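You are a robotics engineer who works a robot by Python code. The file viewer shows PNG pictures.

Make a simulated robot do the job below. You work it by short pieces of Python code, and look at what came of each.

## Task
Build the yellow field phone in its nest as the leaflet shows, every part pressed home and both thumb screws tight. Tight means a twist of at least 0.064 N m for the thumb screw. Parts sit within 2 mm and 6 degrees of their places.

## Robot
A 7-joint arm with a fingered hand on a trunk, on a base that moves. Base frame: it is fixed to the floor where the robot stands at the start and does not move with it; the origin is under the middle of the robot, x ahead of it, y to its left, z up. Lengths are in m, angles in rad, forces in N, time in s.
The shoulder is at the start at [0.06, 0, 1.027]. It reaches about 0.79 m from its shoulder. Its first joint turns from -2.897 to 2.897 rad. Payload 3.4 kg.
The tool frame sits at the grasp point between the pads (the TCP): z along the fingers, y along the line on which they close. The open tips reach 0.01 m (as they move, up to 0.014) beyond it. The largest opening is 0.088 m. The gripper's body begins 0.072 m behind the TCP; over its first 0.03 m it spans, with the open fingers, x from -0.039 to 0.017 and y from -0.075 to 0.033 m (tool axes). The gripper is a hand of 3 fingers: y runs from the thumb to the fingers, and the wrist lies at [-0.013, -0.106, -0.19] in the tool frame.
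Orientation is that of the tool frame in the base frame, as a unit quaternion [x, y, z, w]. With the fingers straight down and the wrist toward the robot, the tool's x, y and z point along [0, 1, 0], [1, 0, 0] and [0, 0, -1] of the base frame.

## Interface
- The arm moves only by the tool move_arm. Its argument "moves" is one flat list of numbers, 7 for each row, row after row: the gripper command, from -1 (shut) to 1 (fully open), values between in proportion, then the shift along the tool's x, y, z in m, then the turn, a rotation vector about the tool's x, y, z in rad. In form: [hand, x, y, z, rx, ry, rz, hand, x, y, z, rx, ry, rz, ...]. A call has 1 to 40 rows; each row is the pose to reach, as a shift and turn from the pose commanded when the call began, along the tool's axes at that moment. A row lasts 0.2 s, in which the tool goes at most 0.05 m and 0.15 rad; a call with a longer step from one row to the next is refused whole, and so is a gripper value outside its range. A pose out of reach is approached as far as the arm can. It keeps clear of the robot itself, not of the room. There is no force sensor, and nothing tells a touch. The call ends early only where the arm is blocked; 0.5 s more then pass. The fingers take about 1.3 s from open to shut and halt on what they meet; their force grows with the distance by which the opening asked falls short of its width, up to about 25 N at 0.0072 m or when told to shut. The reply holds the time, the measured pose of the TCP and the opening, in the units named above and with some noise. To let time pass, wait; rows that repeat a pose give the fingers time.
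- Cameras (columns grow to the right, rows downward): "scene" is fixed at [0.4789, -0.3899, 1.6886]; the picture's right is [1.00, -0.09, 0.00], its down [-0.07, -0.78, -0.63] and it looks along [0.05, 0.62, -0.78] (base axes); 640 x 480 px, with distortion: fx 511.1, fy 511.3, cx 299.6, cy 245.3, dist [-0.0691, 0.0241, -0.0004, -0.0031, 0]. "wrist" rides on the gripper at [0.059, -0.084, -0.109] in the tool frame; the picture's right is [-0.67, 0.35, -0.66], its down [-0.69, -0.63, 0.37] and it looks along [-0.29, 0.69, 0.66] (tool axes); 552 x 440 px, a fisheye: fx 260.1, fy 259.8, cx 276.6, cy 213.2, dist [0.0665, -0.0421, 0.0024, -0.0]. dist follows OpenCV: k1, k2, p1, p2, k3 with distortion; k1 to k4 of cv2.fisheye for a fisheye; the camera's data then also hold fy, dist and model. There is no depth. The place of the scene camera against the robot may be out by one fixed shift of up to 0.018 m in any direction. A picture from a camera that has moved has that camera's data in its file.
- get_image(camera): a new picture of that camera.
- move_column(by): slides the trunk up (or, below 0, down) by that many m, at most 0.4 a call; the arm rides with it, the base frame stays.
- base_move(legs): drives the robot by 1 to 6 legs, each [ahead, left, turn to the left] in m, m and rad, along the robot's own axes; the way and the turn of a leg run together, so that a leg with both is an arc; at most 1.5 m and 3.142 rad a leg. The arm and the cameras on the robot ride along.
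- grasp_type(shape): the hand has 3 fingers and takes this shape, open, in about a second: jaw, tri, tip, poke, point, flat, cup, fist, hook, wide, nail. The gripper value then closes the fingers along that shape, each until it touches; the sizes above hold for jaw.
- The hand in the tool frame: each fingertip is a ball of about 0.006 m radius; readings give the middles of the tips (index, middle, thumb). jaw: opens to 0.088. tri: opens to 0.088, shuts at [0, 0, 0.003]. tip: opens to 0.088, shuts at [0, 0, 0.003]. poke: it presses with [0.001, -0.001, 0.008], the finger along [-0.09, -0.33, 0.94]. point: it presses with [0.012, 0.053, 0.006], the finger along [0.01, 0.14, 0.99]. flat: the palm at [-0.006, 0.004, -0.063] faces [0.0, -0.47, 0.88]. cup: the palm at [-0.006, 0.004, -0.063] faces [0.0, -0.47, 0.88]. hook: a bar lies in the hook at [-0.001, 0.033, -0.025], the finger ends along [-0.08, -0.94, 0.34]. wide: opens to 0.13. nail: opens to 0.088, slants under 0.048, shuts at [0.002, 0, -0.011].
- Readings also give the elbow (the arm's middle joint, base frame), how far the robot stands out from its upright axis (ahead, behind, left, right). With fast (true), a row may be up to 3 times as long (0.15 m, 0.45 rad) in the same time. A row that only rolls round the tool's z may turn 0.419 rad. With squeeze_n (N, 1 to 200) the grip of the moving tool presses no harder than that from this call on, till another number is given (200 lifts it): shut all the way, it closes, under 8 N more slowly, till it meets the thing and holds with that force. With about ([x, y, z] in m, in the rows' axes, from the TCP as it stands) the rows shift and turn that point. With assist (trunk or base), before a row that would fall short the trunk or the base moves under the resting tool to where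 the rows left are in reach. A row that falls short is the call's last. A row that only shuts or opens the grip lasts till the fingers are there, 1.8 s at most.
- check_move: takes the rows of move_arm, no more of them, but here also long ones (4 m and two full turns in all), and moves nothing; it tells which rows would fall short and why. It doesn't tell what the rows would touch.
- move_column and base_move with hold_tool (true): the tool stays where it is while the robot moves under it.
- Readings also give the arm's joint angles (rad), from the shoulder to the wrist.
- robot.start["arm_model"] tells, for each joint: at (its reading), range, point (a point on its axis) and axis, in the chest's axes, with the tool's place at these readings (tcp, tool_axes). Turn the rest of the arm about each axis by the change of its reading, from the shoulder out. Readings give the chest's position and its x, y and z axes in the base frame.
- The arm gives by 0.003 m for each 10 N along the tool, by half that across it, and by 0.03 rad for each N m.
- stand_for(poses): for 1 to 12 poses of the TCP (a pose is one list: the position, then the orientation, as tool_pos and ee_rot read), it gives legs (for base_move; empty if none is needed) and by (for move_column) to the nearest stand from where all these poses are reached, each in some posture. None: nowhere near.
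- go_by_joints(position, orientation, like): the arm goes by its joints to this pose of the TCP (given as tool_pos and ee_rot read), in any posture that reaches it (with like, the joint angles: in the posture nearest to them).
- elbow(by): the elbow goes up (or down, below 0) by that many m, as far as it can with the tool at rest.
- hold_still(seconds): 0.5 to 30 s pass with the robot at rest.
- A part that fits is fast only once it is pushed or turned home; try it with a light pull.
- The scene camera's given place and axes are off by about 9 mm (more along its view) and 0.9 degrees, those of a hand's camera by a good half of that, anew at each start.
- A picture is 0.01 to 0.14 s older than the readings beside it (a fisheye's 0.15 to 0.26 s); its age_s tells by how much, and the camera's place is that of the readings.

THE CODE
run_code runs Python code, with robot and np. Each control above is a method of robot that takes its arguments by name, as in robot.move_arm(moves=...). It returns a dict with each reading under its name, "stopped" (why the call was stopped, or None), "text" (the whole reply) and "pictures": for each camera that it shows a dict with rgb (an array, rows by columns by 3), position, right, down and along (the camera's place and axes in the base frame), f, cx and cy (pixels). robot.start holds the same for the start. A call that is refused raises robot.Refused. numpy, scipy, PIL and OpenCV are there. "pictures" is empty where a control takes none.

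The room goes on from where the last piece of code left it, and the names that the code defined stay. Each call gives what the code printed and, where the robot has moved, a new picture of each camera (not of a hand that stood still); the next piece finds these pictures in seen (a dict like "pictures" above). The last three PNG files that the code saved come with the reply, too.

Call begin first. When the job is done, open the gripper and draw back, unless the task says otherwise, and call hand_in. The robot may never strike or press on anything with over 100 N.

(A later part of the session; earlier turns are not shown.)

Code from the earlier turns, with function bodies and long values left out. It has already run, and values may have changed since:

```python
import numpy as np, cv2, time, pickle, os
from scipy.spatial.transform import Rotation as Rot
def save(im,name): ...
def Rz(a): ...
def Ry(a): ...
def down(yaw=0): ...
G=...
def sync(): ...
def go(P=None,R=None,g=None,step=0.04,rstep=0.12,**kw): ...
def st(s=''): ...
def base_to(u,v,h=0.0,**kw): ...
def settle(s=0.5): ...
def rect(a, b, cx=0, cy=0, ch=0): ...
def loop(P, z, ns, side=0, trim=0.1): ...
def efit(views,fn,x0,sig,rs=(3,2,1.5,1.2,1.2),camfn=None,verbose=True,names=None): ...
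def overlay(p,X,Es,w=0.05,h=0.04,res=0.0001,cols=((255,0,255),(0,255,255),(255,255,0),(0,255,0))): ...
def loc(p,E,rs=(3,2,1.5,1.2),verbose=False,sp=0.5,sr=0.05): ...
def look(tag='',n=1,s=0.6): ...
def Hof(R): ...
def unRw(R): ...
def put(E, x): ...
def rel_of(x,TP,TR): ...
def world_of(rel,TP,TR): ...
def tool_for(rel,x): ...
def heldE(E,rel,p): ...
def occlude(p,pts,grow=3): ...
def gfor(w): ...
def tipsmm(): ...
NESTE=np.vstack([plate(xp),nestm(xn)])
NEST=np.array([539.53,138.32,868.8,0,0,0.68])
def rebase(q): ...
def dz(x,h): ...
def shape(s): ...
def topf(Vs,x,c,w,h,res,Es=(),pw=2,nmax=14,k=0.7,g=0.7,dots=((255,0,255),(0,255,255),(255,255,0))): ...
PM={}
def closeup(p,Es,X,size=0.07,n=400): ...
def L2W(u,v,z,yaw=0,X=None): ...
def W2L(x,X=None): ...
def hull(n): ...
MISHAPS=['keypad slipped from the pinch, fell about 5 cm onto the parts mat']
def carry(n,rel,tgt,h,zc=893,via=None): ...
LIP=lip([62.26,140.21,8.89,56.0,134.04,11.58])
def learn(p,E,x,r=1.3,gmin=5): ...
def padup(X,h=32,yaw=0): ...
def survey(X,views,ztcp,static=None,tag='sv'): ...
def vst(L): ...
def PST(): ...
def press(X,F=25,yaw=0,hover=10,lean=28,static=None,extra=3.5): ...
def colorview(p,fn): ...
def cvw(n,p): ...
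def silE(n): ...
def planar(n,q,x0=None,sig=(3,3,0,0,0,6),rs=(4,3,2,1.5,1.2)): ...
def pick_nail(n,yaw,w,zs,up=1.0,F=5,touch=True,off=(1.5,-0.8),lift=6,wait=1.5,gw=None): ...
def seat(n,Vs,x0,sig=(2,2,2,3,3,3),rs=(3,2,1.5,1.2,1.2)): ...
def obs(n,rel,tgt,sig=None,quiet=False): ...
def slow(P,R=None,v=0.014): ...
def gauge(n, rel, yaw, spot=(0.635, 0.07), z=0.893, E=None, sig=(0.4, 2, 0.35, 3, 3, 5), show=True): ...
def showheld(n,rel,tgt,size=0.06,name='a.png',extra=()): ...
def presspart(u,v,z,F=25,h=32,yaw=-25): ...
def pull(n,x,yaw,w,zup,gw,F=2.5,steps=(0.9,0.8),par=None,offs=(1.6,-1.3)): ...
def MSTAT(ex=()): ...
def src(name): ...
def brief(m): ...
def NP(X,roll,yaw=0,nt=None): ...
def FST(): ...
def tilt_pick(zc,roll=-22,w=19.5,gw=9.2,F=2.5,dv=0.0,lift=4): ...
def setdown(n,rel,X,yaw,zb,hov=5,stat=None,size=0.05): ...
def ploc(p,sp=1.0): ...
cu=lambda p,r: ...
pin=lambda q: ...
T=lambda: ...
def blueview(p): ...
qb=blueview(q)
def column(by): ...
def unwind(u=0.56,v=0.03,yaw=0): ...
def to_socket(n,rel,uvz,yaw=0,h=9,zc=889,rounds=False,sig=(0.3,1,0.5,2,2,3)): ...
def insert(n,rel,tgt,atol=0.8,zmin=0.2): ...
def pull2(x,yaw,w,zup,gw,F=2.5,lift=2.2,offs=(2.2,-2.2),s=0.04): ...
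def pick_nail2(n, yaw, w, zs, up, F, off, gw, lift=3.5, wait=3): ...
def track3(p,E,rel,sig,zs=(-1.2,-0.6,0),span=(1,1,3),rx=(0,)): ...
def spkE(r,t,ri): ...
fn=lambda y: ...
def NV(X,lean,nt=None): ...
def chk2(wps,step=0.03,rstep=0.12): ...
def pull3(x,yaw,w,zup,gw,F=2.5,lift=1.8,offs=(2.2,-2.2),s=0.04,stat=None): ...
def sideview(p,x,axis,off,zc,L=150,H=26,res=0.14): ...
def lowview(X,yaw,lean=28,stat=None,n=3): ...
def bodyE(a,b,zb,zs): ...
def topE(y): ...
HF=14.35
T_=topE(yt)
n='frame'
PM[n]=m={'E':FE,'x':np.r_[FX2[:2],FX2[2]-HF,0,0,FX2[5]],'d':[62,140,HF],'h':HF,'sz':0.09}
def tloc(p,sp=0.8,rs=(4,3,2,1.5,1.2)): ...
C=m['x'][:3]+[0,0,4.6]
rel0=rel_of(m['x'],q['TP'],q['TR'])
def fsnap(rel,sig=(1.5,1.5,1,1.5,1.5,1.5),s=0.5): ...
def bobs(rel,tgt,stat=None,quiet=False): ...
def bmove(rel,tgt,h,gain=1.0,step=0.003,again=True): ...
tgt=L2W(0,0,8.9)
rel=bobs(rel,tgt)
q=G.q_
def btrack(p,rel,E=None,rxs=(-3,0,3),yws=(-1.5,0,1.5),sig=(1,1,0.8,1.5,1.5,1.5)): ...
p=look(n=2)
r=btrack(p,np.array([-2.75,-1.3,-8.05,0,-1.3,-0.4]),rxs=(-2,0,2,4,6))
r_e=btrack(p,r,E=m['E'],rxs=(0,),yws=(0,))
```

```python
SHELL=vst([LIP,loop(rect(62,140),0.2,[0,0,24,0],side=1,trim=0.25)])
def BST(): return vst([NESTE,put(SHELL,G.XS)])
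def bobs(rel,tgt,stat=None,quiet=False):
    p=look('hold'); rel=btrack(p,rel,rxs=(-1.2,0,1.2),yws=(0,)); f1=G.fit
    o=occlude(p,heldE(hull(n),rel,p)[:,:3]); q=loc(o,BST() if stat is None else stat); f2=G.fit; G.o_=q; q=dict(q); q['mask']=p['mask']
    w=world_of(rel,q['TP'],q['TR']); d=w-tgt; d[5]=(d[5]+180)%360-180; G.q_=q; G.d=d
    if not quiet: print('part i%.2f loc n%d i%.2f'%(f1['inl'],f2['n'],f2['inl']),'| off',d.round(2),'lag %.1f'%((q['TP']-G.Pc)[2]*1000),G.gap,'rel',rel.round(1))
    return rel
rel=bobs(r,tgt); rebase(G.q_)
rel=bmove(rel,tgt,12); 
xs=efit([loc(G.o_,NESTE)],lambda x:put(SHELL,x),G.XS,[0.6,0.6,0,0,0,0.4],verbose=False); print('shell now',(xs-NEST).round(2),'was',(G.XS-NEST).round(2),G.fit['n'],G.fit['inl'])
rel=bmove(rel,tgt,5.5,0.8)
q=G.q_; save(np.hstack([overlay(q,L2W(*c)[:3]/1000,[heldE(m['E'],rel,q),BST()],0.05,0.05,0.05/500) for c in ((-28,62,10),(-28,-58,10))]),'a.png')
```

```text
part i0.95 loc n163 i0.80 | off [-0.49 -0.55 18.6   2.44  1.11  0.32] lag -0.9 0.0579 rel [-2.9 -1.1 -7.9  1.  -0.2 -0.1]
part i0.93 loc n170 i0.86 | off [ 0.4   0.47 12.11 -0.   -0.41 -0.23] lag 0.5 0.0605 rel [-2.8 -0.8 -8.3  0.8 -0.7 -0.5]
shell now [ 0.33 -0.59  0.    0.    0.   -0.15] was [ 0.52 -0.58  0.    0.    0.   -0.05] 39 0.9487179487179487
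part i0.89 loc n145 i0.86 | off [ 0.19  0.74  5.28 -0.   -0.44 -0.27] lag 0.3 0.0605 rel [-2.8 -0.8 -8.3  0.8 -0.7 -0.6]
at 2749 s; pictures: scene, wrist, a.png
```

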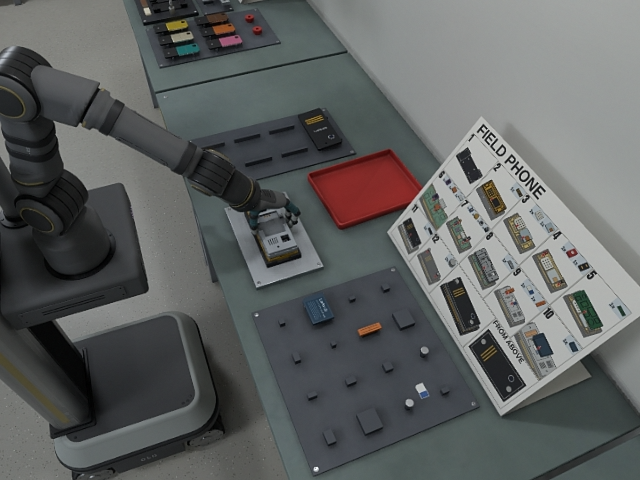

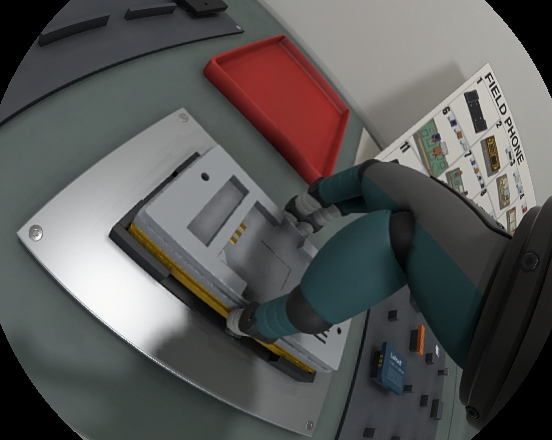

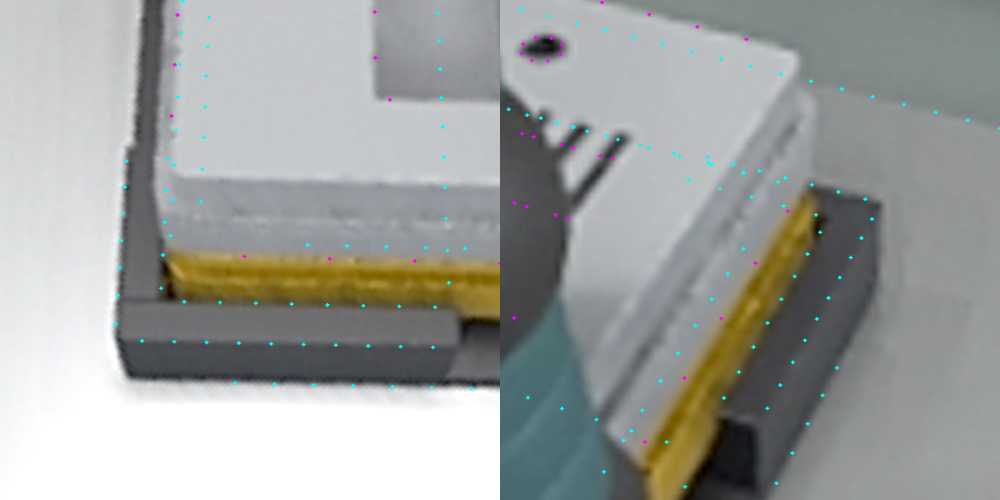

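```python
def bshift(rel,tgt,d,rot=(0,0,0)):
    w=world_of(rel,G.Pc,G.Rc)[:3]/1000; Rr=Rot.from_rotvec(np.radians(rot)).as_matrix()
    go(w+Rr@(G.Pc-w)+np.array(d)/1000,Rr@G.Rc,step=0.001,rstep=0.01); return bobs(rel,tgt)
def btrim(rel,tgt,h,it=4,tol=0.25):
    for k in range(it):
        d=G.d
        if np.abs(d[:2]).max()<tol and abs(d[5])<0.15 and abs(d[3])<0.3 and abs(d[2]-h)<0.7: break
        rel=bshift(rel,tgt,[-0.6*d[0],-0.6*d[1],0.7*(h-d[2])],-0.8*d[3:6])
    return rel
def blower(rel,tgt,zmin=0.2,maxlag=1.3,it=9,step=0.7):
    l0=(G.q_['TP']-G.Pc)[2]*1000
    for k in range(it):
        d=G.d; rel=bshift(rel,tgt,[-0.4*d[0],-0.4*d[1],-step],(0,0,-0.5*d[5]))
        if (G.q_['TP']-G.Pc)[2]*1000-l0>maxlag or G.d[2]<zmin: break
    return rel
G.XS=(G.XS+xs)/2; tgt=L2W(0,0,8.9); rel=bobs(rel,tgt)
rel=btrim(rel,tgt,4.0); rel=blower(rel,tgt)
q=G.q_; save(np.hstack([overlay(q,L2W(*c)[:3]/1000,[heldE(m['E'],rel,q)],0.05,0.05,0.05/500) for c in ((-28,62,10),(-28,-58,10))]),'a.png')
```

```text
part i0.85 loc n146 i0.87 | off [ 0.31  0.71  5.25 -0.05 -0.45 -0.25] lag 0.4 0.0605 rel [-2.7 -0.8 -8.4  0.7 -0.7 -0.6]
part i0.91 loc n148 i0.87 | off [ 0.32 -0.23  4.99  0.12 -0.15 -0.25] lag 0.9 0.0605 rel [-2.7 -0.8 -8.3  0.7 -0.9 -0.6]
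part i0.90 loc n147 i0.84 | off [-0.27  0.29  3.35 -0.01 -0.12  0.19] lag 0.1 0.0605 rel [-2.6 -0.8 -8.4  0.7 -0.8 -0.6]
part i0.86 loc n149 i0.82 | off [-0.12 -1.04  4.22  1.03  0.21  1.16] lag 0.3 0.0597 rel [-2.7 -1.1 -8.2  1.8 -0.4  0.3]
part i0.86 loc n146 i0.87 | off [ 0.6   0.25  4.27  0.47  0.6  -0.44] lag 0.4 0.0582 rel [-2.7 -0.9 -8.1  1.8 -0.3 -0.1]
part i0.81 loc n147 i0.84 | off [-0.06  0.82  4.13 -0.71  0.47 -0.96] lag 0.8 0.0596 rel [-3.  -0.6 -8.   0.7 -0.4 -0.6]
part i0.90 loc n146 i0.86 | off [ 0.18 -0.21  2.79 -0.04  0.41 -0.47] lag 0.2 0.0596 rel [-2.9 -0.6 -8.   1.4 -0.4 -0.6]
part i0.91 loc n145 i0.83 | off [ 0.08 -0.5   2.42 -0.52  0.42  0.51] lag 0.7 0.059 rel [-2.7 -1.1 -8.1  0.9 -0.4 -0.1]
part i0.90 loc n140 i0.84 | off [-0.4  -0.03  1.26  0.66  0.48  0.5 ] lag 0.1 0.059 rel [-2.8 -1.  -8.   2.1 -0.3 -0.1]
part i0.86 loc n142 i0.85 | off [-0.19  0.12  0.79 -0.17  0.06  0.18] lag 0.6 0.0617 rel [-3.1 -0.9 -8.3  1.3 -0.6  0. ]
part i0.88 loc n146 i0.84 | off [-0.12  0.09  0.79 -0.2  -0.    0.27] lag 1.3 0.0617 rel [-3.1 -0.9 -8.3  1.2 -0.7  0.1]
part i0.85 loc n149 i0.84 | off [-0.03  0.07  0.29 -0.01  0.31  0.21] lag 1.2 0.0617 rel [-3.3 -0.9 -8.   1.5 -0.4  0. ]
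part i0.85 loc n141 i0.84 | off [-0.21  0.08  0.35  0.06  0.38  0.1 ] lag 1.6 0.0617 rel [-3.1 -1.1 -7.6  1.5 -0.4  0.4]
part i0.86 loc n141 i0.84 | off [-0.15  0.07  0.35 -0.01  0.36  0.07] lag 2.0 0.0593 rel [-3.2 -1.1 -7.3  1.4 -0.4  0.3]
at 2765 s; pictures: scene, wrist, a.png
```

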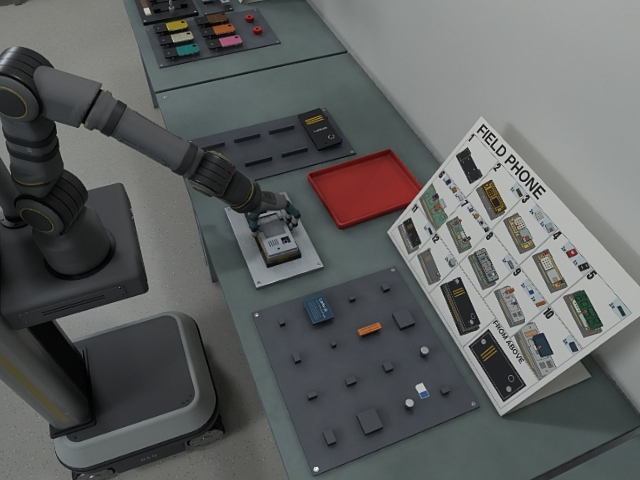

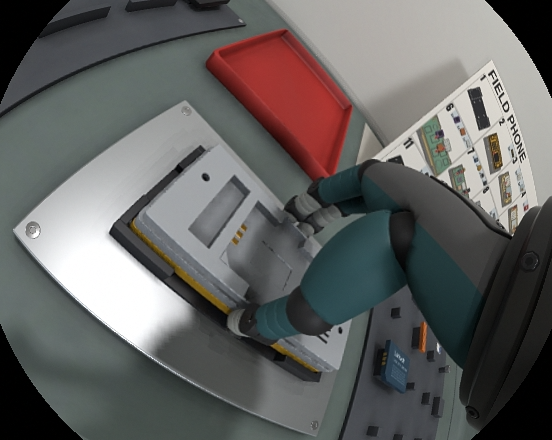

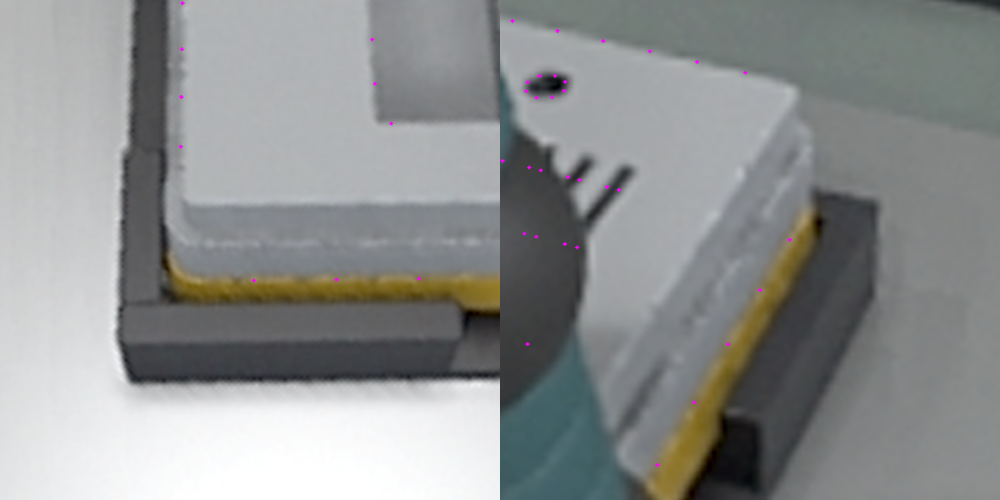

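```python
go(G.Pc+[0,0,0.0012],step=0.001); go(g=gfor(0.072)); settle(0.6); go(G.Pc+[0,0,0.01],step=0.004); go(G.Pc+[0,0,0.035],step=0.015)
shape('nail'); go(g=gfor(0.02))
def phone_views(z=935,stat=None):
    vs=((-80,30,45),(-80,-30,-10),(-30,-20,45),(0,-55,5),(0,-45,50),(45,-35,-35),(75,5,-55),(75,-20,10))
    if unRw(Hof(G.Rc))[2]>0: vs=vs[::-1]
    return survey(G.XS[:2],vs,z,NESTE,'ph')
PV=phone_views()
x=efit(PV,lambda x:put(m['E'],x),L2W(0,0,9.1),[1,1,1,1,1,1],names='u v z rx ry yaw'); print(W2L(x).round(2))
save(topf(PV,x*[1,1,0,0,0,1],[0,0,x[2]+HF],160,80,0.14),'a.png'); st()
```

```text
u=540.02 v=137.52 z=878.04 rx=0.07 ry=0.33 yaw=0.66 | n 1072 med 0.26 inl 0.73 maxsd 0.10
[ 0.06 -0.21  9.24  0.07  0.33  0.08]
 P [0.5258 0.0887 0.934 ] err mm [-0.3 -1.  -1. ] deg [-0.13 -0.22  0.32] gap 0.0207 q [ 0.21  0.1  -0.02  1.95 -0.74  0.95  1.56]
at 2791 s; pictures: scene, wrist, a.png
```

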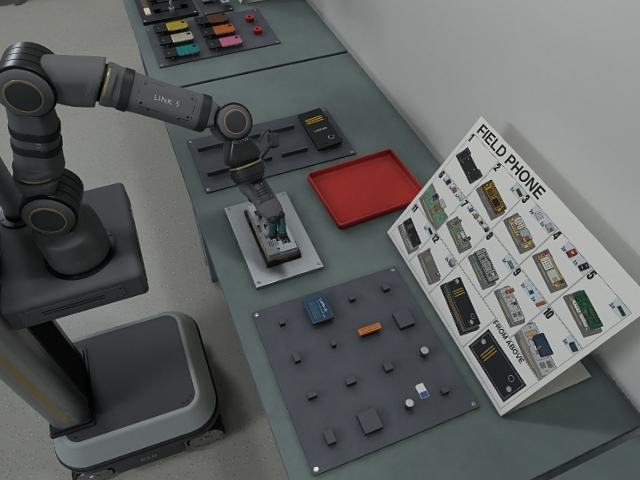

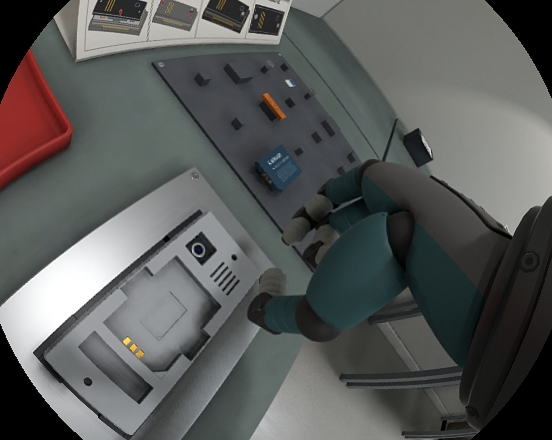

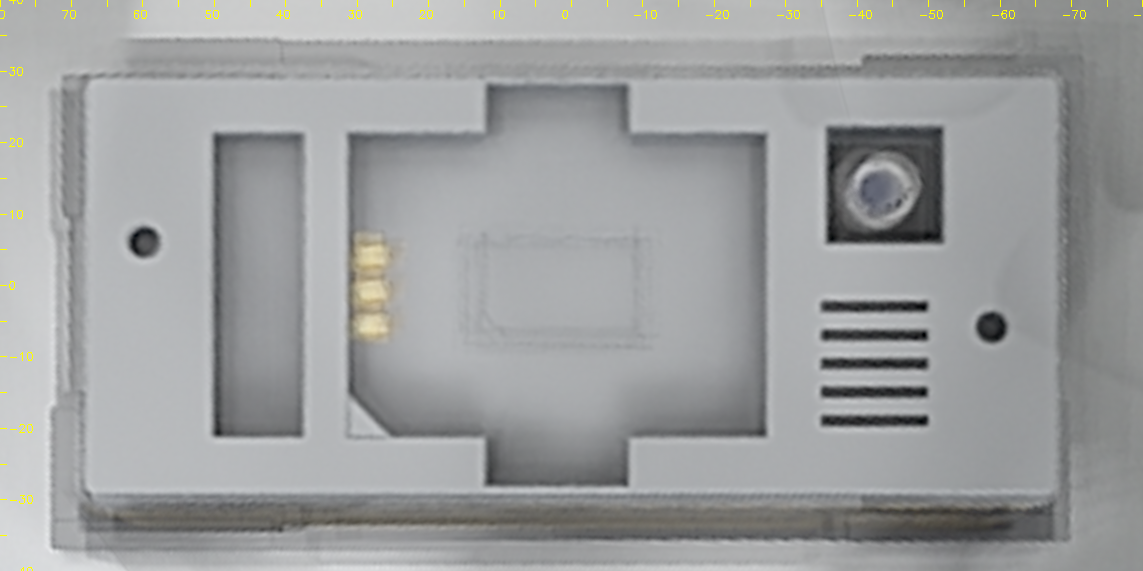

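```python
import types
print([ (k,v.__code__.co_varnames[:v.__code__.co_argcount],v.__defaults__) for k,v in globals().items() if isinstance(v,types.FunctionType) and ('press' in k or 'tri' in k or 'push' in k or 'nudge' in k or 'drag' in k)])
for k in ['press3','tripress','pressN','nudge','drag']:
    s=src(k)
    if s: print(s[1])
FRX=x.copy()
```

```text
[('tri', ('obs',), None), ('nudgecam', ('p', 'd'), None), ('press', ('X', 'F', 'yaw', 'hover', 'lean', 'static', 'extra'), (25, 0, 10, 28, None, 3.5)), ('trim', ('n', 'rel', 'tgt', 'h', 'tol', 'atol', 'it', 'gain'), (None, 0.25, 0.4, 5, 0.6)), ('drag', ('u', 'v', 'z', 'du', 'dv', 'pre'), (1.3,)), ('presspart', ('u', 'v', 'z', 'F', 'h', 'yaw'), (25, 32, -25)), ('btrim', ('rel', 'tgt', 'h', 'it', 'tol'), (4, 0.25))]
at 2791 s; pictures: none, as the robot has not moved
```

```python
G.XF=FRX.copy(); G.XF[3:5]=0
FRE=vst([T_[np.abs(T_[:,6:9]).sum(1)==0],loop(rect(58.7,136.4),HF,[14,6,14,6],side=-1)])
def PST(): return vst([NESTE,put(G.FE,G.XF)])
G.FE=FRE
def F2W(u,v,z,yaw=0): return L2W(u,v,z,yaw,G.XF)
def press3(X,F=45,yaw=0,w=16,stat=None):
    X=np.array(X[:3],float); R=down(yaw); go(np.r_[X[:2]/1000,max(G.Pc[2],X[2]/1000+0.04)],R); shape('tri'); go(g=gfor(w/1000))
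    Pp=X/1000+[0,0,0.0105]; G.errmax=25
    try:
        go(Pp+[0,0,0.012],R,step=0.012); p=look(); rebase(loc(p,PST() if stat is None else stat,sp=0.35))
        go(Pp+[0,0,0.004],R,step=0.004); settle(0.5); b=(G.P-G.Pc)[2]*500; out=[]; h=2
        for f in (6,F*0.4,F*0.7,F,F):
            s=out[-1][0] if out else 0
            hn=max(s-f*0.3,-F*0.3-4)
            if hn>h-0.7: continue
            h=hn; go(Pp+[0,0,h/1000],R,step=0.0015); settle(0.5); s=float(G.P[2]-Pp[2])*1000-b; out.append((round(s,1),round((s-h)/0.3)))
        print('press3 (sink mm, N):',[(float(a),int(c)) for a,c in out],tipsmm())
        go(Pp+[0,0,0.003],R,step=0.004); go(Pp+[0,0,0.03],R,step=0.01)
    finally: G.errmax=9
def pressat(X,F=28,yaw=-25,h=32):
    if G.last['shape']!='poke': go(np.r_[np.array(X[:2])/1000,max(G.Pc[2],X[2]/1000+0.035)],down(yaw)); shape('poke')
    padup(X,25,yaw); o=press(X,F,yaw); padup(X,h,yaw); return o
press3(F2W(0,2,HF-6)); st()
pressat(F2W(-3,58,HF)); pressat(F2W(2,-60,HF)); st()
```

```text
press3 (sink mm, N): [(-0.4, 5), (-1.1, 16), (0.7, 38), (0.8, 45)] [[8.2, 14.8, 3.3], [-7.2, 13.5, 3.6], [-1.0, -15.0, 3.1]]
 P [0.5398 0.14   0.927 ] err mm [-0.2  0.5  0.1] deg [0.02 0.16 0.08] gap 0.0165 q [ 0.13 -0.02 -0.34  2.1   0.56  0.54 -0.88]
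REPLY: ['out of reach, approached as far as the arm can: row 5 (row 5: joint 4 at its end (1 is at the shoulder); short by 0.002 m and 0.087 rad)']
BAD P [0.5355 0.1944 0.9266] err mm [1.2 0.  1.3] deg [1.36 4.86 0.49] gap 0.0 q [ 1.37 -0.68  1.11  2.56 -0.98 -0.31  1.57]
Traceback (most recent call last):
  File "code202", line 24, in <module>
    pressat(F2W(-3,58,HF)); pressat(F2W(2,-60,HF)); st()
    ~~~~~~~^^^^^^^^^^^^^^^
  File "code202", line 22, in pressat
    padup(X,25,yaw); o=press(X,F,yaw); padup(X,h,yaw); return o
    ~~~~~^^^^^^^^^^
RuntimeError: stopped or short
at 2816 s; pictures: scene, wrist
```

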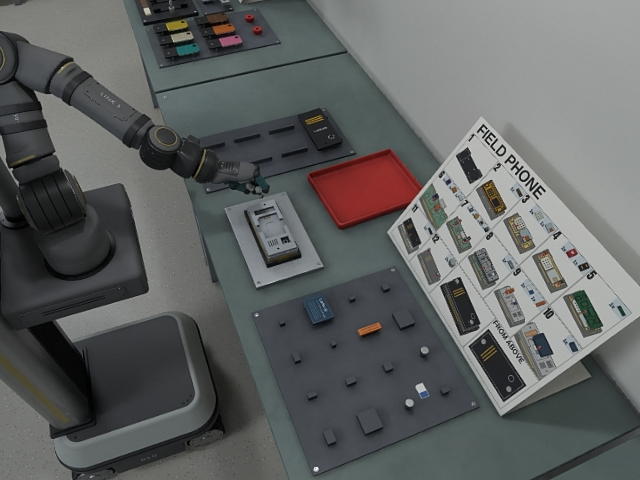

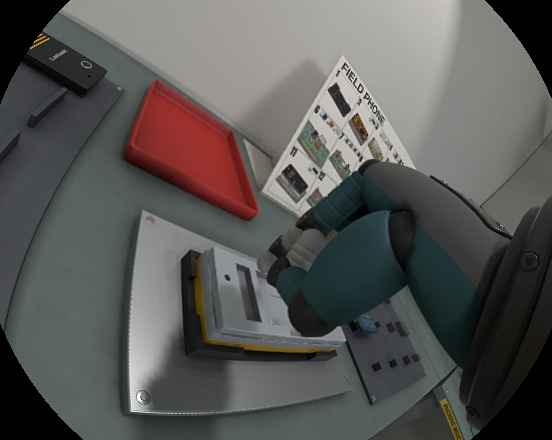

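```python
go(G.Pc+[0.02,0,0.05],down(-10)); go([0.55,0.27,1.0],down(0)); base_to(0.086,-0.03); unwind(0.56,0.03)
pressat(F2W(-3,58,HF)); pressat(F2W(2,-60,HF)); st()
```

```text
base [ 0.084 -0.03  -0.002]
joints P [0.5597 0.0313 1.0999] err mm [-0.3  1.3 -0.1] deg [-0.25 -0.05  0.15] gap 0.0 q [-0.13 -0.13  0.02  1.91 -0.14  0.73  0.22]
 P [0.5614 0.03   0.9597] err mm [ 1.4  0.  -0.3] deg [ 0.41  0.02 -0.01] gap 0.0 q [-0.08 -0.08  0.06  2.05 -0.15  0.54  0.25]
press (sink mm, N): [(-0.8, 5), (0.2, 20), (0.2, 28)] [2.3, 0.8, 3.2]
press (sink mm, N): [(-0.5, 6), (-1.3, 14), (-1.4, 28)] [1.2, 2.2, 2.4]
 P [0.541  0.0767 0.9315] err mm [ 0.4  0.3 -0.8] deg [-0.24  0.32  0.01] gap 0.0 q [-0.15 -0.03  0.48  2.36 -1.57  0.89  2.28]
at 2857 s; pictures: scene, wrist
```

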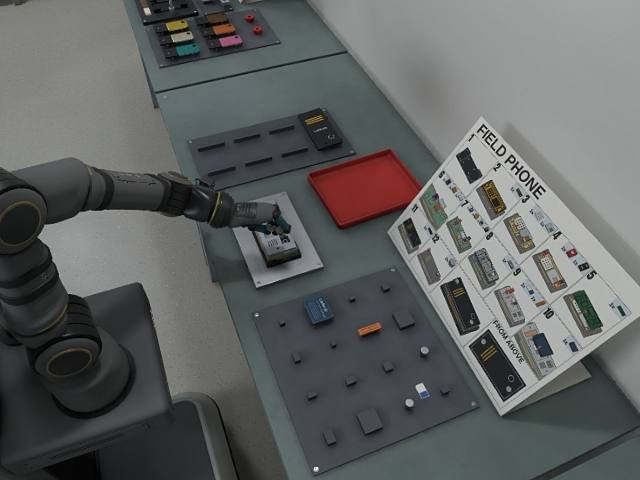

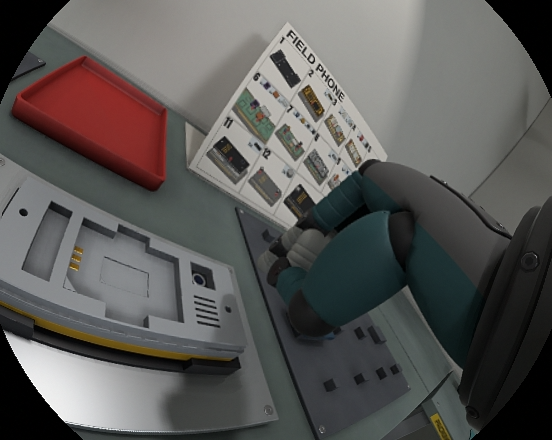

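```python
def pulljaw(zb,w=70,lift=2.0,F=8,s=0.1,view=(-30,35,0)):
    C=F2W(0,0,zb); go(np.r_[C[:2]/1000,0.94],down(0.7)); shape('jaw'); go(g=gfor(w/1000)); JT2=np.array([-1,-1.8,2.5])
    go(*NP(C[:3]+[0,0,20],0,0.7,JT2),step=0.015); p=look(); rebase(loc(p,PST())); go(*NP(C[:3]+[0,0,5],0,0.7,JT2),step=0.005); p=look(); rebase(loc(p,PST())); go(*NP(C[:3],0,0.7,JT2),step=0.002)
    go(g=-1,squeeze_n=F); p0=look(n=2); P0=G.Pc.copy(); ps=[]
    for k in range(5):
        go(G.Pc+[0,0,0.001],step=0.001); p1=look(); up=(p1['TP']-p0['TP'])[2]*1000; print('gap',G.gap,'hand up %.2f'%up); ps.append(p1)
        if up>lift: break
    go(P0,step=0.001); settle(0.5); go(g=gfor((w+3)/1000)); settle(0.6); go(G.Pc+[0,0,0.01],step=0.004); go(G.Pc+[0,0,0.035],step=0.015)
    X=F2W(*view)[:3]/1000; p1=dict(ps[-1])
    for k in ('position','right','down','along'): p1[k]=p0[k]
    A=overlay(p0,X,[],s,s*0.4,s/900); B=overlay(p1,X,[],s,s*0.4,s/900); save(np.vstack([A,B,np.clip(128+3*(B.astype(float)-A),0,255)]),'a.png')
pulljaw(4.8); st()
```

```text
gap 0.0619 hand up 0.31
gap 0.0599 hand up 1.25
gap 0.0599 hand up 1.25
gap 0.0599 hand up 2.52
 P [0.5428 0.1385 0.9303] err mm [ 1.  -0.1 -0. ] deg [ 0.28 -0.36 -0.55] gap 0.0756 q [-0.16  0.02  0.33  2.05 -0.56  0.55  0.89]
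at 2878 s; pictures: scene, wrist, a.png
```

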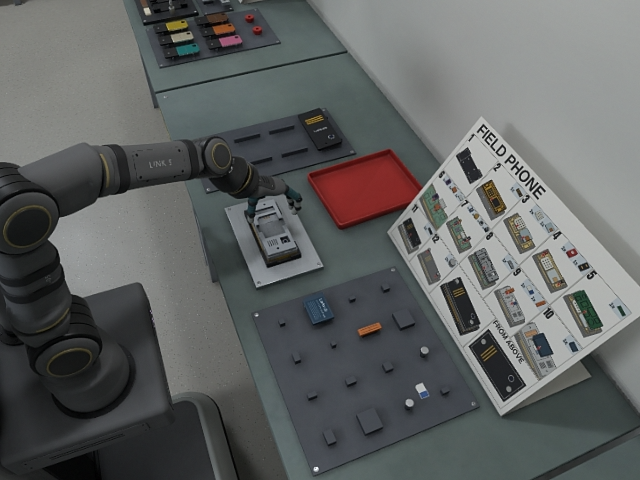

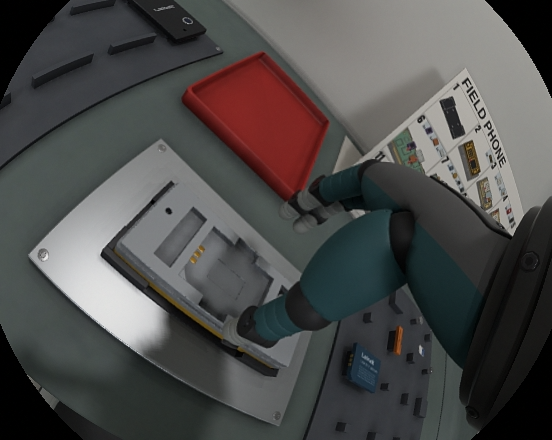

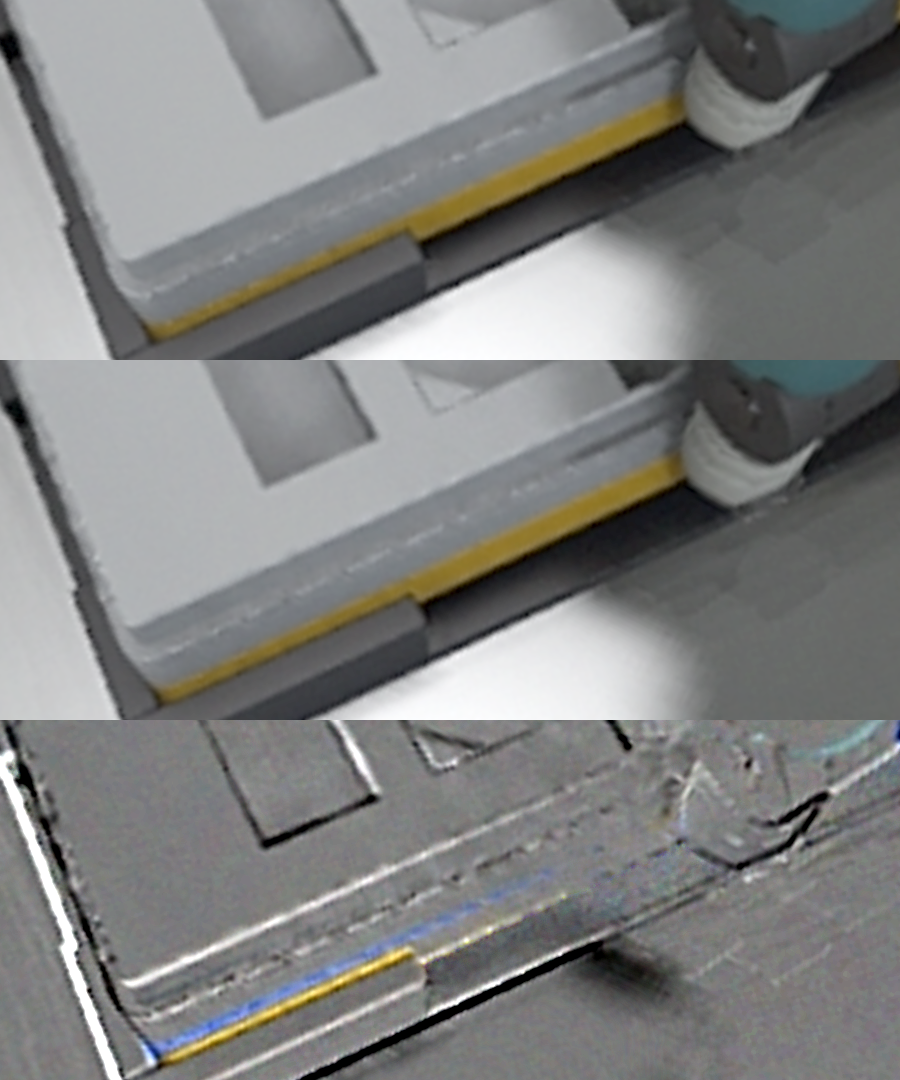

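```python
G.area='mat'; PM['speaker']['gone']=True
go([0.6,0.0,0.94],down(0)); shape('nail'); go(g=gfor(0.025))
SV=survey([670.8,-264.8],((-70,20,35),(-30,-20,30),(-20,0,0),(0,-40,5),(20,-35,-20)),895,MSTAT())
simE=lambda y:loop(rect(y[4],y[5],ch=y[6]),0,[8,4,1,7,5])
ysim0=efit(SV,lambda y:put(simE(y),[y[0],y[1],y[2],0,0,y[3]]),[670.8,-264.8,855.5,0.7,15,25,3],[1.5,1.5,1,2,1,1,1],rs=(4,3,2,1.5,1.2),names='u v z yaw a b ch')
A=topf(SV,np.zeros(6),[670.8,-264.8,ysim0[2]],40,30,0.07)
B=overlay(SV[2],np.array([670.8,-264.8,855])/1000,[put(simE(ysim0),[*ysim0[:3],0,0,ysim0[3]])],0.04,0.03,0.00007)
save(np.hstack([A[:428],B[:428]]),'a.png'); st()
```

```text
skip view 20 -35 -20
u=671.09 v=-265.14 z=855.16 yaw=0.95 a=15.16 b=25.14 ch=3.13 | n 100 med 0.16 inl 0.85 maxsd 0.23
 P [ 0.7134 -0.3204  0.8929] err mm [-1.4 -1.3 -2.1] deg [ 0.16 -0.02 -0.17] gap 0.0247 q [ 0.74  1.05  0.45  0.67 -0.04  0.92 -0.6 ]
at 2892 s; pictures: scene, wrist, a.png
```

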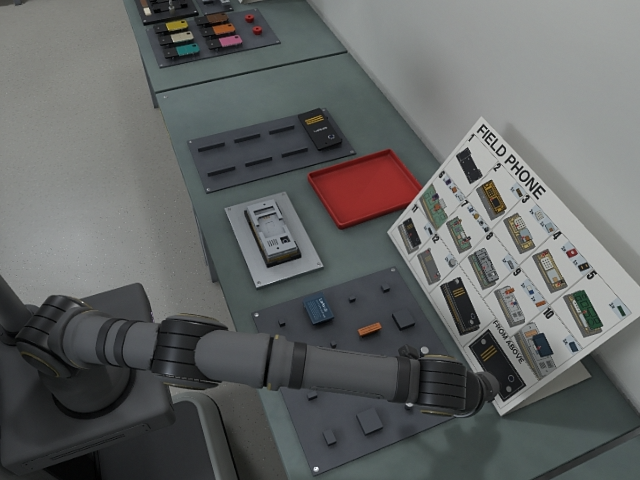

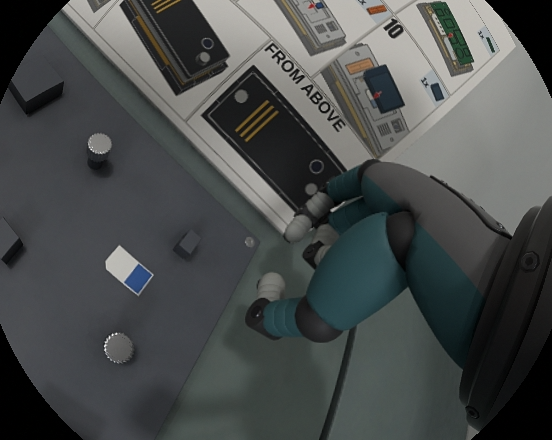

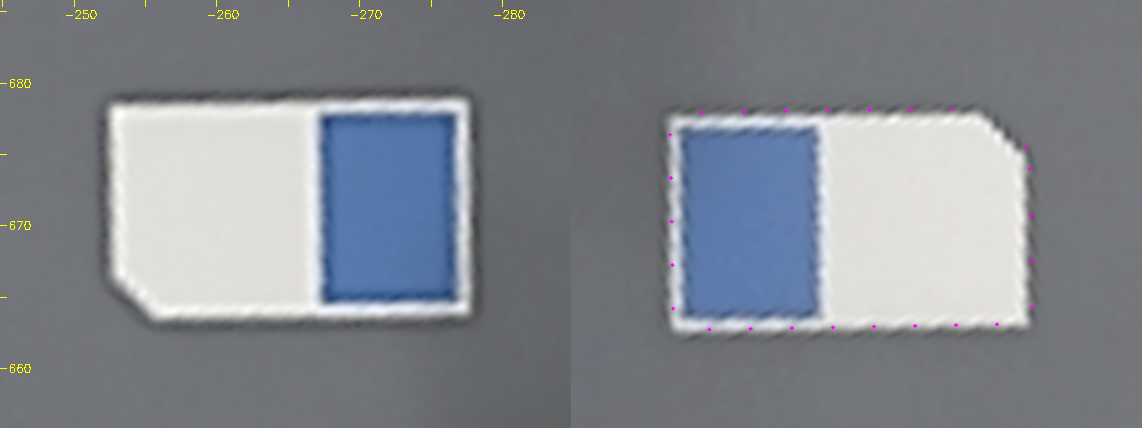

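```python
n='sim'; SE=vst([loop(rect(15.1,25.1,ch=3.1),0.9,[8,4,1,7,5]),loop(rect(13.2,9.6,0,-6.9),0.9,[3,4,3,4])])
PM[n]=m={'E':SE,'x':np.array([ysim0[0],ysim0[1],854.4,0,0,ysim0[3]]),'d':[15,25,0.9],'h':0.9,'sz':0.042}
def NS(X,yaw,pitch=-2.0,nt=(2.2,-1.5,-3.0)):
    R=Rz(yaw)@Ry(pitch)@down(0); return (np.array(X[:3],float)-R@np.array(nt))/1000,R
C=m['x'][:3].copy(); yw=m['x'][5]
go(*NS(C+[0,0,40],yw),g=gfor(0.018)); go(*NS(C+[0,0,12],yw),step=0.008); p=look(); q=ploc(p,0.6); rebase(q)
go(*NS(C+[0,0,3],yw),step=0.004); p=look(); q=ploc(p,0.6); rebase(q)
for h in (1.2,0.3,-0.5,-1.2):
    P,R=NS(C+[0,0,h],yw); go(P,R,step=0.001); p=look(); q=ploc(p,0.6); e=(q['TP']-P)*1000; print(h,e.round(2),round(G.fit['inl'],2),tipsmm()[::2])
    if e[2]>0.8 and h<0: break
rel0=rel_of(m['x'],q['TP'],q['TR']); print(rel0.round(1)); m['L_']=learn(q,m['E'],m['x'])
cs=lambda p,r: closeup(p,[heldE(m['L_'],r,p)],p['TP']+p['TR']@[0,0,-0.003],0.045,380)
G.T=[cs(q,rel0)]
go(g=-1,squeeze_n=5); p=look(s=0.5); print(G.gap,tipsmm()[::2]); G.T.append(cs(p,rel0))
go(G.Pc+[0,0,0.006],step=0.004); p=look(s=0.5); print(G.gap,tipsmm()[::2]); G.T.append(cs(p,rel0))
save(np.hstack(G.T),'a.png')
```

```text
1.2 [-0.42  0.23 -0.04] 0.81 [[2.4, 15.6, -10.2], [1.7, -14.8, -10.4]]
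0.3 [-0.57  0.26  0.62] 0.79 [[2.4, 15.6, -10.2], [1.7, -14.8, -10.4]]
-0.5 [-0.73  0.36  0.25] 0.78 [[1.7, 14.9, -11.1], [1.7, -14.8, -10.4]]
-1.2 [-0.96  0.32  0.42] 0.78 [[1.7, 14.9, -11.1], [1.3, -16.4, -12.3]]
[-0.5  1.9  3.7 -0.2  1.9 -0.2]
0.003 [[2.2, 5.5, -12.3], [2.0, -8.0, -13.1]]
0.0 [[2.7, 2.6, -11.6], [1.9, -6.1, -12.6]]
at 2905 s; pictures: scene, wrist, a.png
```

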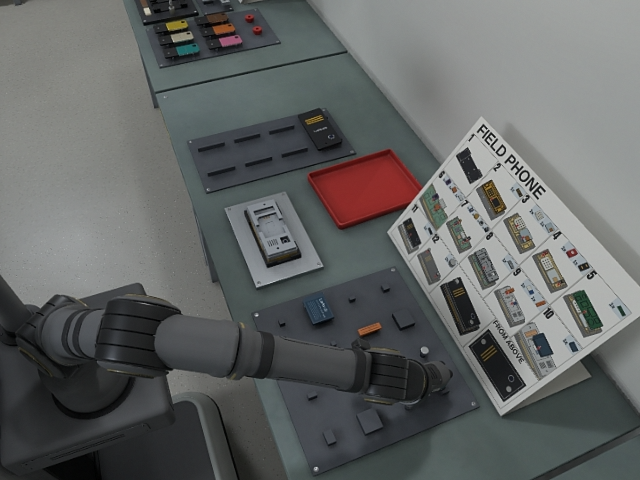

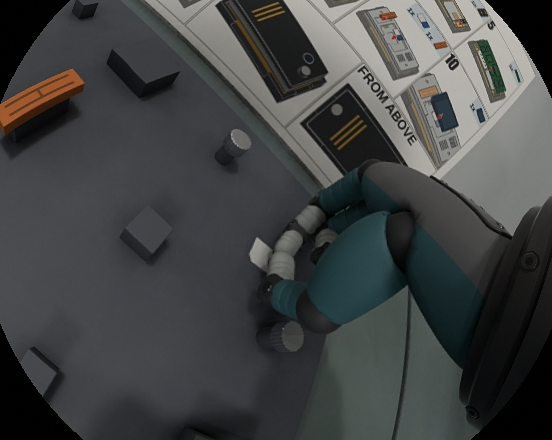

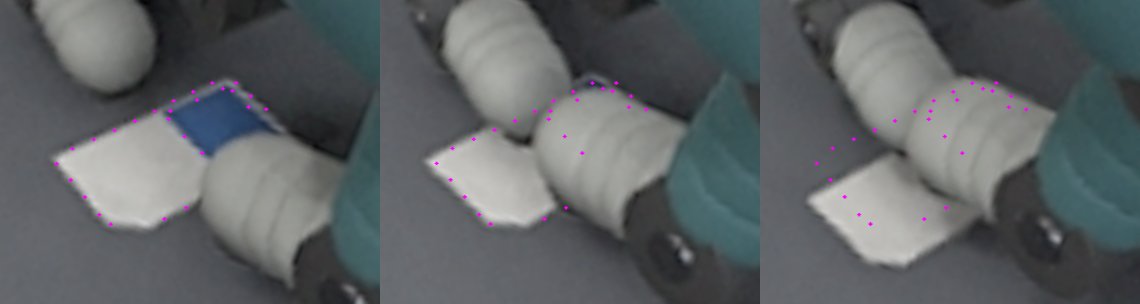

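```python
def sim_pick(lagmin=1.3,w=16,F=5,gw=None,hs=(0.5,-0.8,-1.6,-2.4,-3.2,-4.0,-4.8),pitch=-2.0):
    global C,yw
    go(g=gfor(w/1000)); p=look(); q=loc(p,MSTAT((n,)),sp=0.5); m['x']=efit([q],lambda x:put(m['E'],x),m['x'],(0.6,0.6,0,0,0,2),rs=(3,2,1.5,1.2),names='u v z rx ry yaw')
    C=m['x'][:3].copy(); yw=m['x'][5]; rebase(ploc(p,0.6))
    go(*NS(C+[0,0,3],yw,pitch),step=0.004); p=look(); q=ploc(p,0.6); rebase(q)
    for h in hs:
        P,R=NS(C+[0,0,h],yw,pitch); go(P,R,step=0.001); p=look(); q=ploc(p,0.6); e=(q['TP']-P)*1000; print(h,e.round(2),'TCPz %.2f'%(q['TP'][2]*1000),round(G.fit['inl'],2),tipsmm()[::2])
        if e[2]>lagmin and h<0: break
    rel0=rel_of(m['x'],q['TP'],q['TR']); print(rel0.round(1)); m['L_']=learn(q,m['E'],m['x'])
    G.T=[cs(q,rel0)]
    go(g=-1 if gw is None else gfor(gw/1000),squeeze_n=F); p=look(s=0.5); print(G.gap,tipsmm()[::2],'TCPz %.2f'%(ploc(p,0.6)['TP'][2]*1000)); G.T.append(cs(p,rel0))
    go(G.Pc+[0,0,0.007],step=0.004); p=look(s=0.5); print(G.gap,tipsmm()[::2]); G.T.append(cs(p,rel0))
    save(np.hstack(G.T),'a.png'); return rel0
rel0=sim_pick()
```

```text
u=672.04 v=-264.24 z=854.40 rx=0.00 ry=0.00 yaw=4.44 | n 22 med 0.13 inl 0.73 maxsd 0.62
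0.5 [ 0.04 -0.29  0.03] TCPz 851.98 0.85 [[1.0, 14.1, -9.9], [2.0, -15.2, -11.0]]
-0.8 [-0.08 -0.11  0.22] TCPz 850.88 0.89 [[1.0, 14.1, -9.9], [1.4, -15.3, -11.9]]
-1.6 [-0.3   0.15  0.64] TCPz 850.49 0.86 [[2.5, 13.9, -10.9], [1.4, -15.3, -11.9]]
-2.4 [-0.34 -0.01  1.5 ] TCPz 850.55 0.91 [[2.1, 14.3, -10.7], [1.9, -14.1, -12.3]]
[-1.1  2.1  3.9  0.4  2.   0.2]
0.0017 [[2.6, 2.5, -11.6], [2.1, -7.0, -13.6]] TCPz 849.85
0.0001 [[2.4, 3.3, -10.7], [2.3, -6.3, -13.1]]
at 2917 s; pictures: scene, wrist, a.png
```

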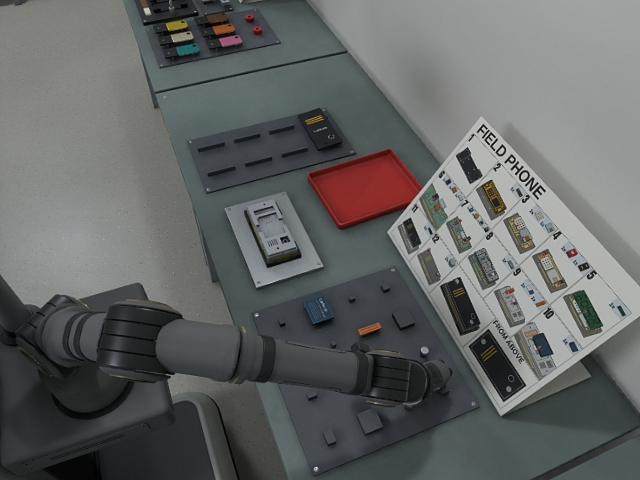

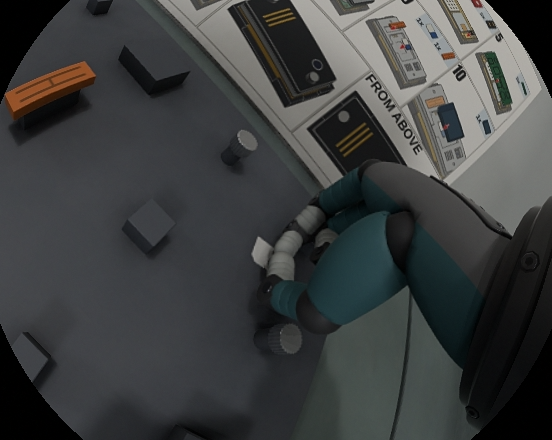

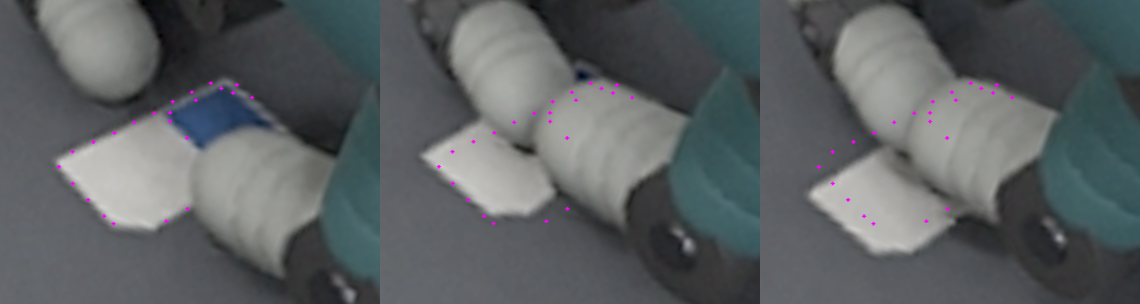

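```python
m['x'][0]+=1.5
rel0=sim_pick(lagmin=2.2,w=20,pitch=0.5,hs=(0.5,-0.8,-1.8,-2.6,-3.4,-4.2,-5.0))
```

```text
u=673.82 v=-263.94 z=854.40 rx=0.00 ry=0.00 yaw=7.98 | n 27 med 0.34 inl 0.56 maxsd 0.66
0.5 [0.81 0.81 0.22] TCPz 852.10 0.75 [[1.7, 15.6, -11.3], [1.1, -16.7, -11.2]]
-0.8 [0.74 0.68 0.46] TCPz 851.05 0.76 [[1.7, 15.6, -11.3], [2.1, -17.4, -11.8]]
-1.8 [0.63 0.37 1.4 ] TCPz 850.99 0.73 [[2.2, 15.6, -9.9], [2.4, -16.4, -12.7]]
-2.6 [1.3  0.75 1.93] TCPz 850.72 0.74 [[2.6, 15.5, -11.5], [1.9, -18.1, -13.0]]
-3.4 [1.21 1.86 2.99] TCPz 850.98 0.7 [[1.8, 17.2, -10.0], [2.1, -24.6, -12.0]]
[-3.   0.5  3.4  0.1 -0.4  0.1]
0.002 [[4.2, -0.3, -13.3], [2.1, -12.2, -13.5]] TCPz 849.31
0.0 [[3.8, 1.2, -12.3], [1.5, -8.0, -11.7]]
at 2933 s; pictures: scene, wrist, a.png
```

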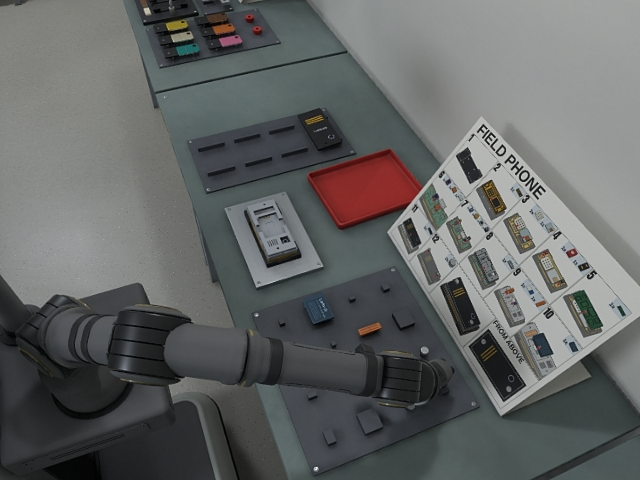

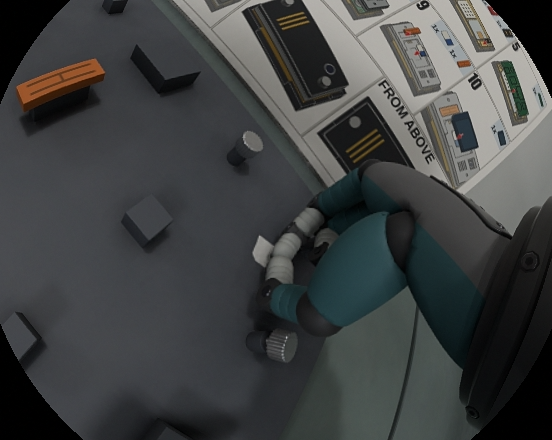

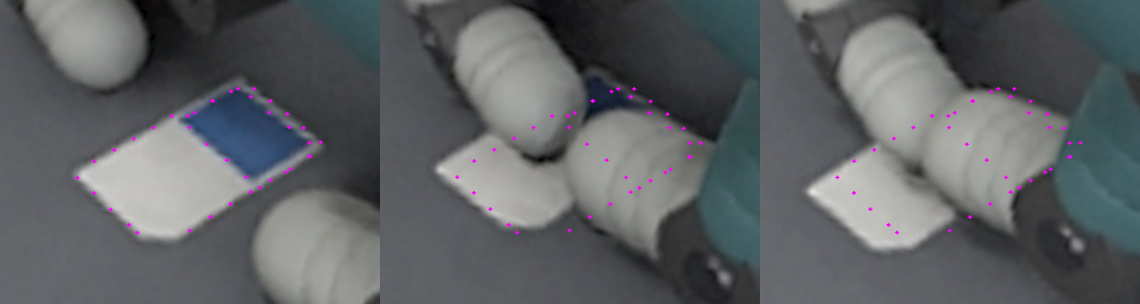

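```python
go(G.Pc+[0,0,0.01],step=0.005); go(g=gfor(0.013))
SP0=np.array([668,-200,854.35])
def probe(pitch,X=SP0,hs=np.arange(2.5,-5,-0.7)):
    go(*NS(X+[0,0,14],0,pitch),step=0.012); p=look(); rebase(loc(p,MSTAT(),sp=0.5))
    go(*NS(X+[0,0,4],0,pitch),step=0.004); p=look(); rebase(loc(p,MSTAT(),sp=0.5)); zs=[]
    for h in hs:
        P,R=NS(X+[0,0,h],0,pitch); go(P,R,step=0.001); p=look(); q=loc(p,MSTAT(),sp=0.5); e=(q['TP']-P)*1000; zs.append((round(h,1),round(float(q['TP'][2]*1000),2),round(float(e[2]),1)))
        if e[2]>1.3: break
    print(pitch,[tuple(map(float,z)) for z in zs],G.gap,tipsmm()[::2]); go(*NS(X+[0,0,14],0,pitch),step=0.005)
    return q
go(*NS(np.r_[C[:2],885],0,0)); go(*NS(SP0+[0,0,30],0,0))
qa=probe(12); qb=probe(-8)
save(np.hstack([closeup(q,[],q['TP']+q['TR']@[0,0,-0.003],0.045,440) for q in (qa,qb)]),'a.png')
```

```text
BAD P [ 0.6715 -0.2002  0.8687] err mm [ 2.6  2.  13.6] deg [-0.25 -2.13  0.24] gap 0.0132 q [ 0.64  0.73  0.4   1.26 -0.13  0.75 -0.32]
Traceback (most recent call last):
  File "code209", line 12, in <module>
    qa=probe(12); qb=probe(-8)
  File "code209", line 5, in probe
    go(*NS(X+[0,0,4],0,pitch),step=0.004); p=look(); rebase(loc(p,MSTAT(),sp=0.5)); zs=[]
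    ~~^^^^^^^^^^^^^^^^^^^^^^^^^^^^^^^^^^^
RuntimeError: stopped or short
at 2940 s; pictures: scene, wrist
```

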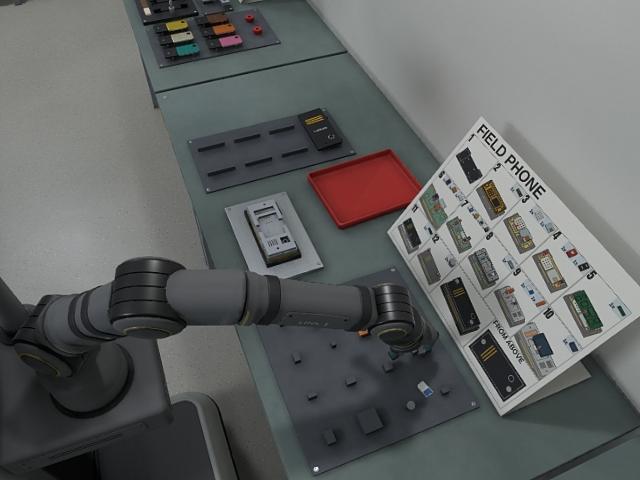

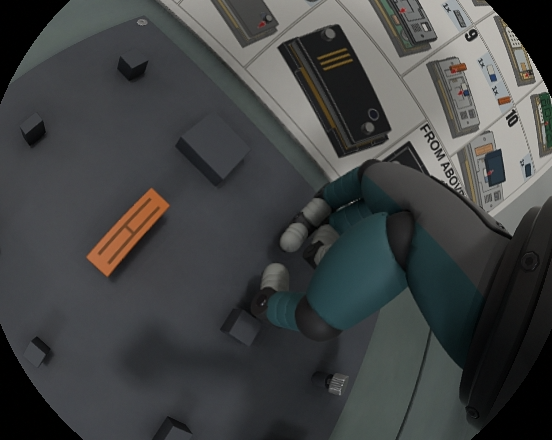

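```python
G.errmax=30
go(G.Pc+[0,0,0.04],step=0.02); settle(0.6); sync(); G.errmax=9; st()
MISHAPS.append('back of a finger pressed down on a thumb screw standing in its holder (about 45 N) while probing the mat')
PV=survey([704,-211],((-50,-20,30),(-20,-10,0)),915,MSTAT())
save(np.hstack([overlay(q,np.array([704,-211,866])/1000,[],0.06,0.06,0.06/400) for q in PV]+[overlay(SV[0],np.array([704,-211,866])/1000,[],0.06,0.06,0.06/400)]),'a.png')
```

```text
P [ 0.6695 -0.2043  0.8889] err mm [0. 0. 0.] deg [0. 0. 0.] gap 0.0139 q [ 0.62  0.72  0.39  1.19 -0.13  0.88 -0.31]
skip view -20 -10 0
at 2944 s; pictures: scene, wrist, a.png
```

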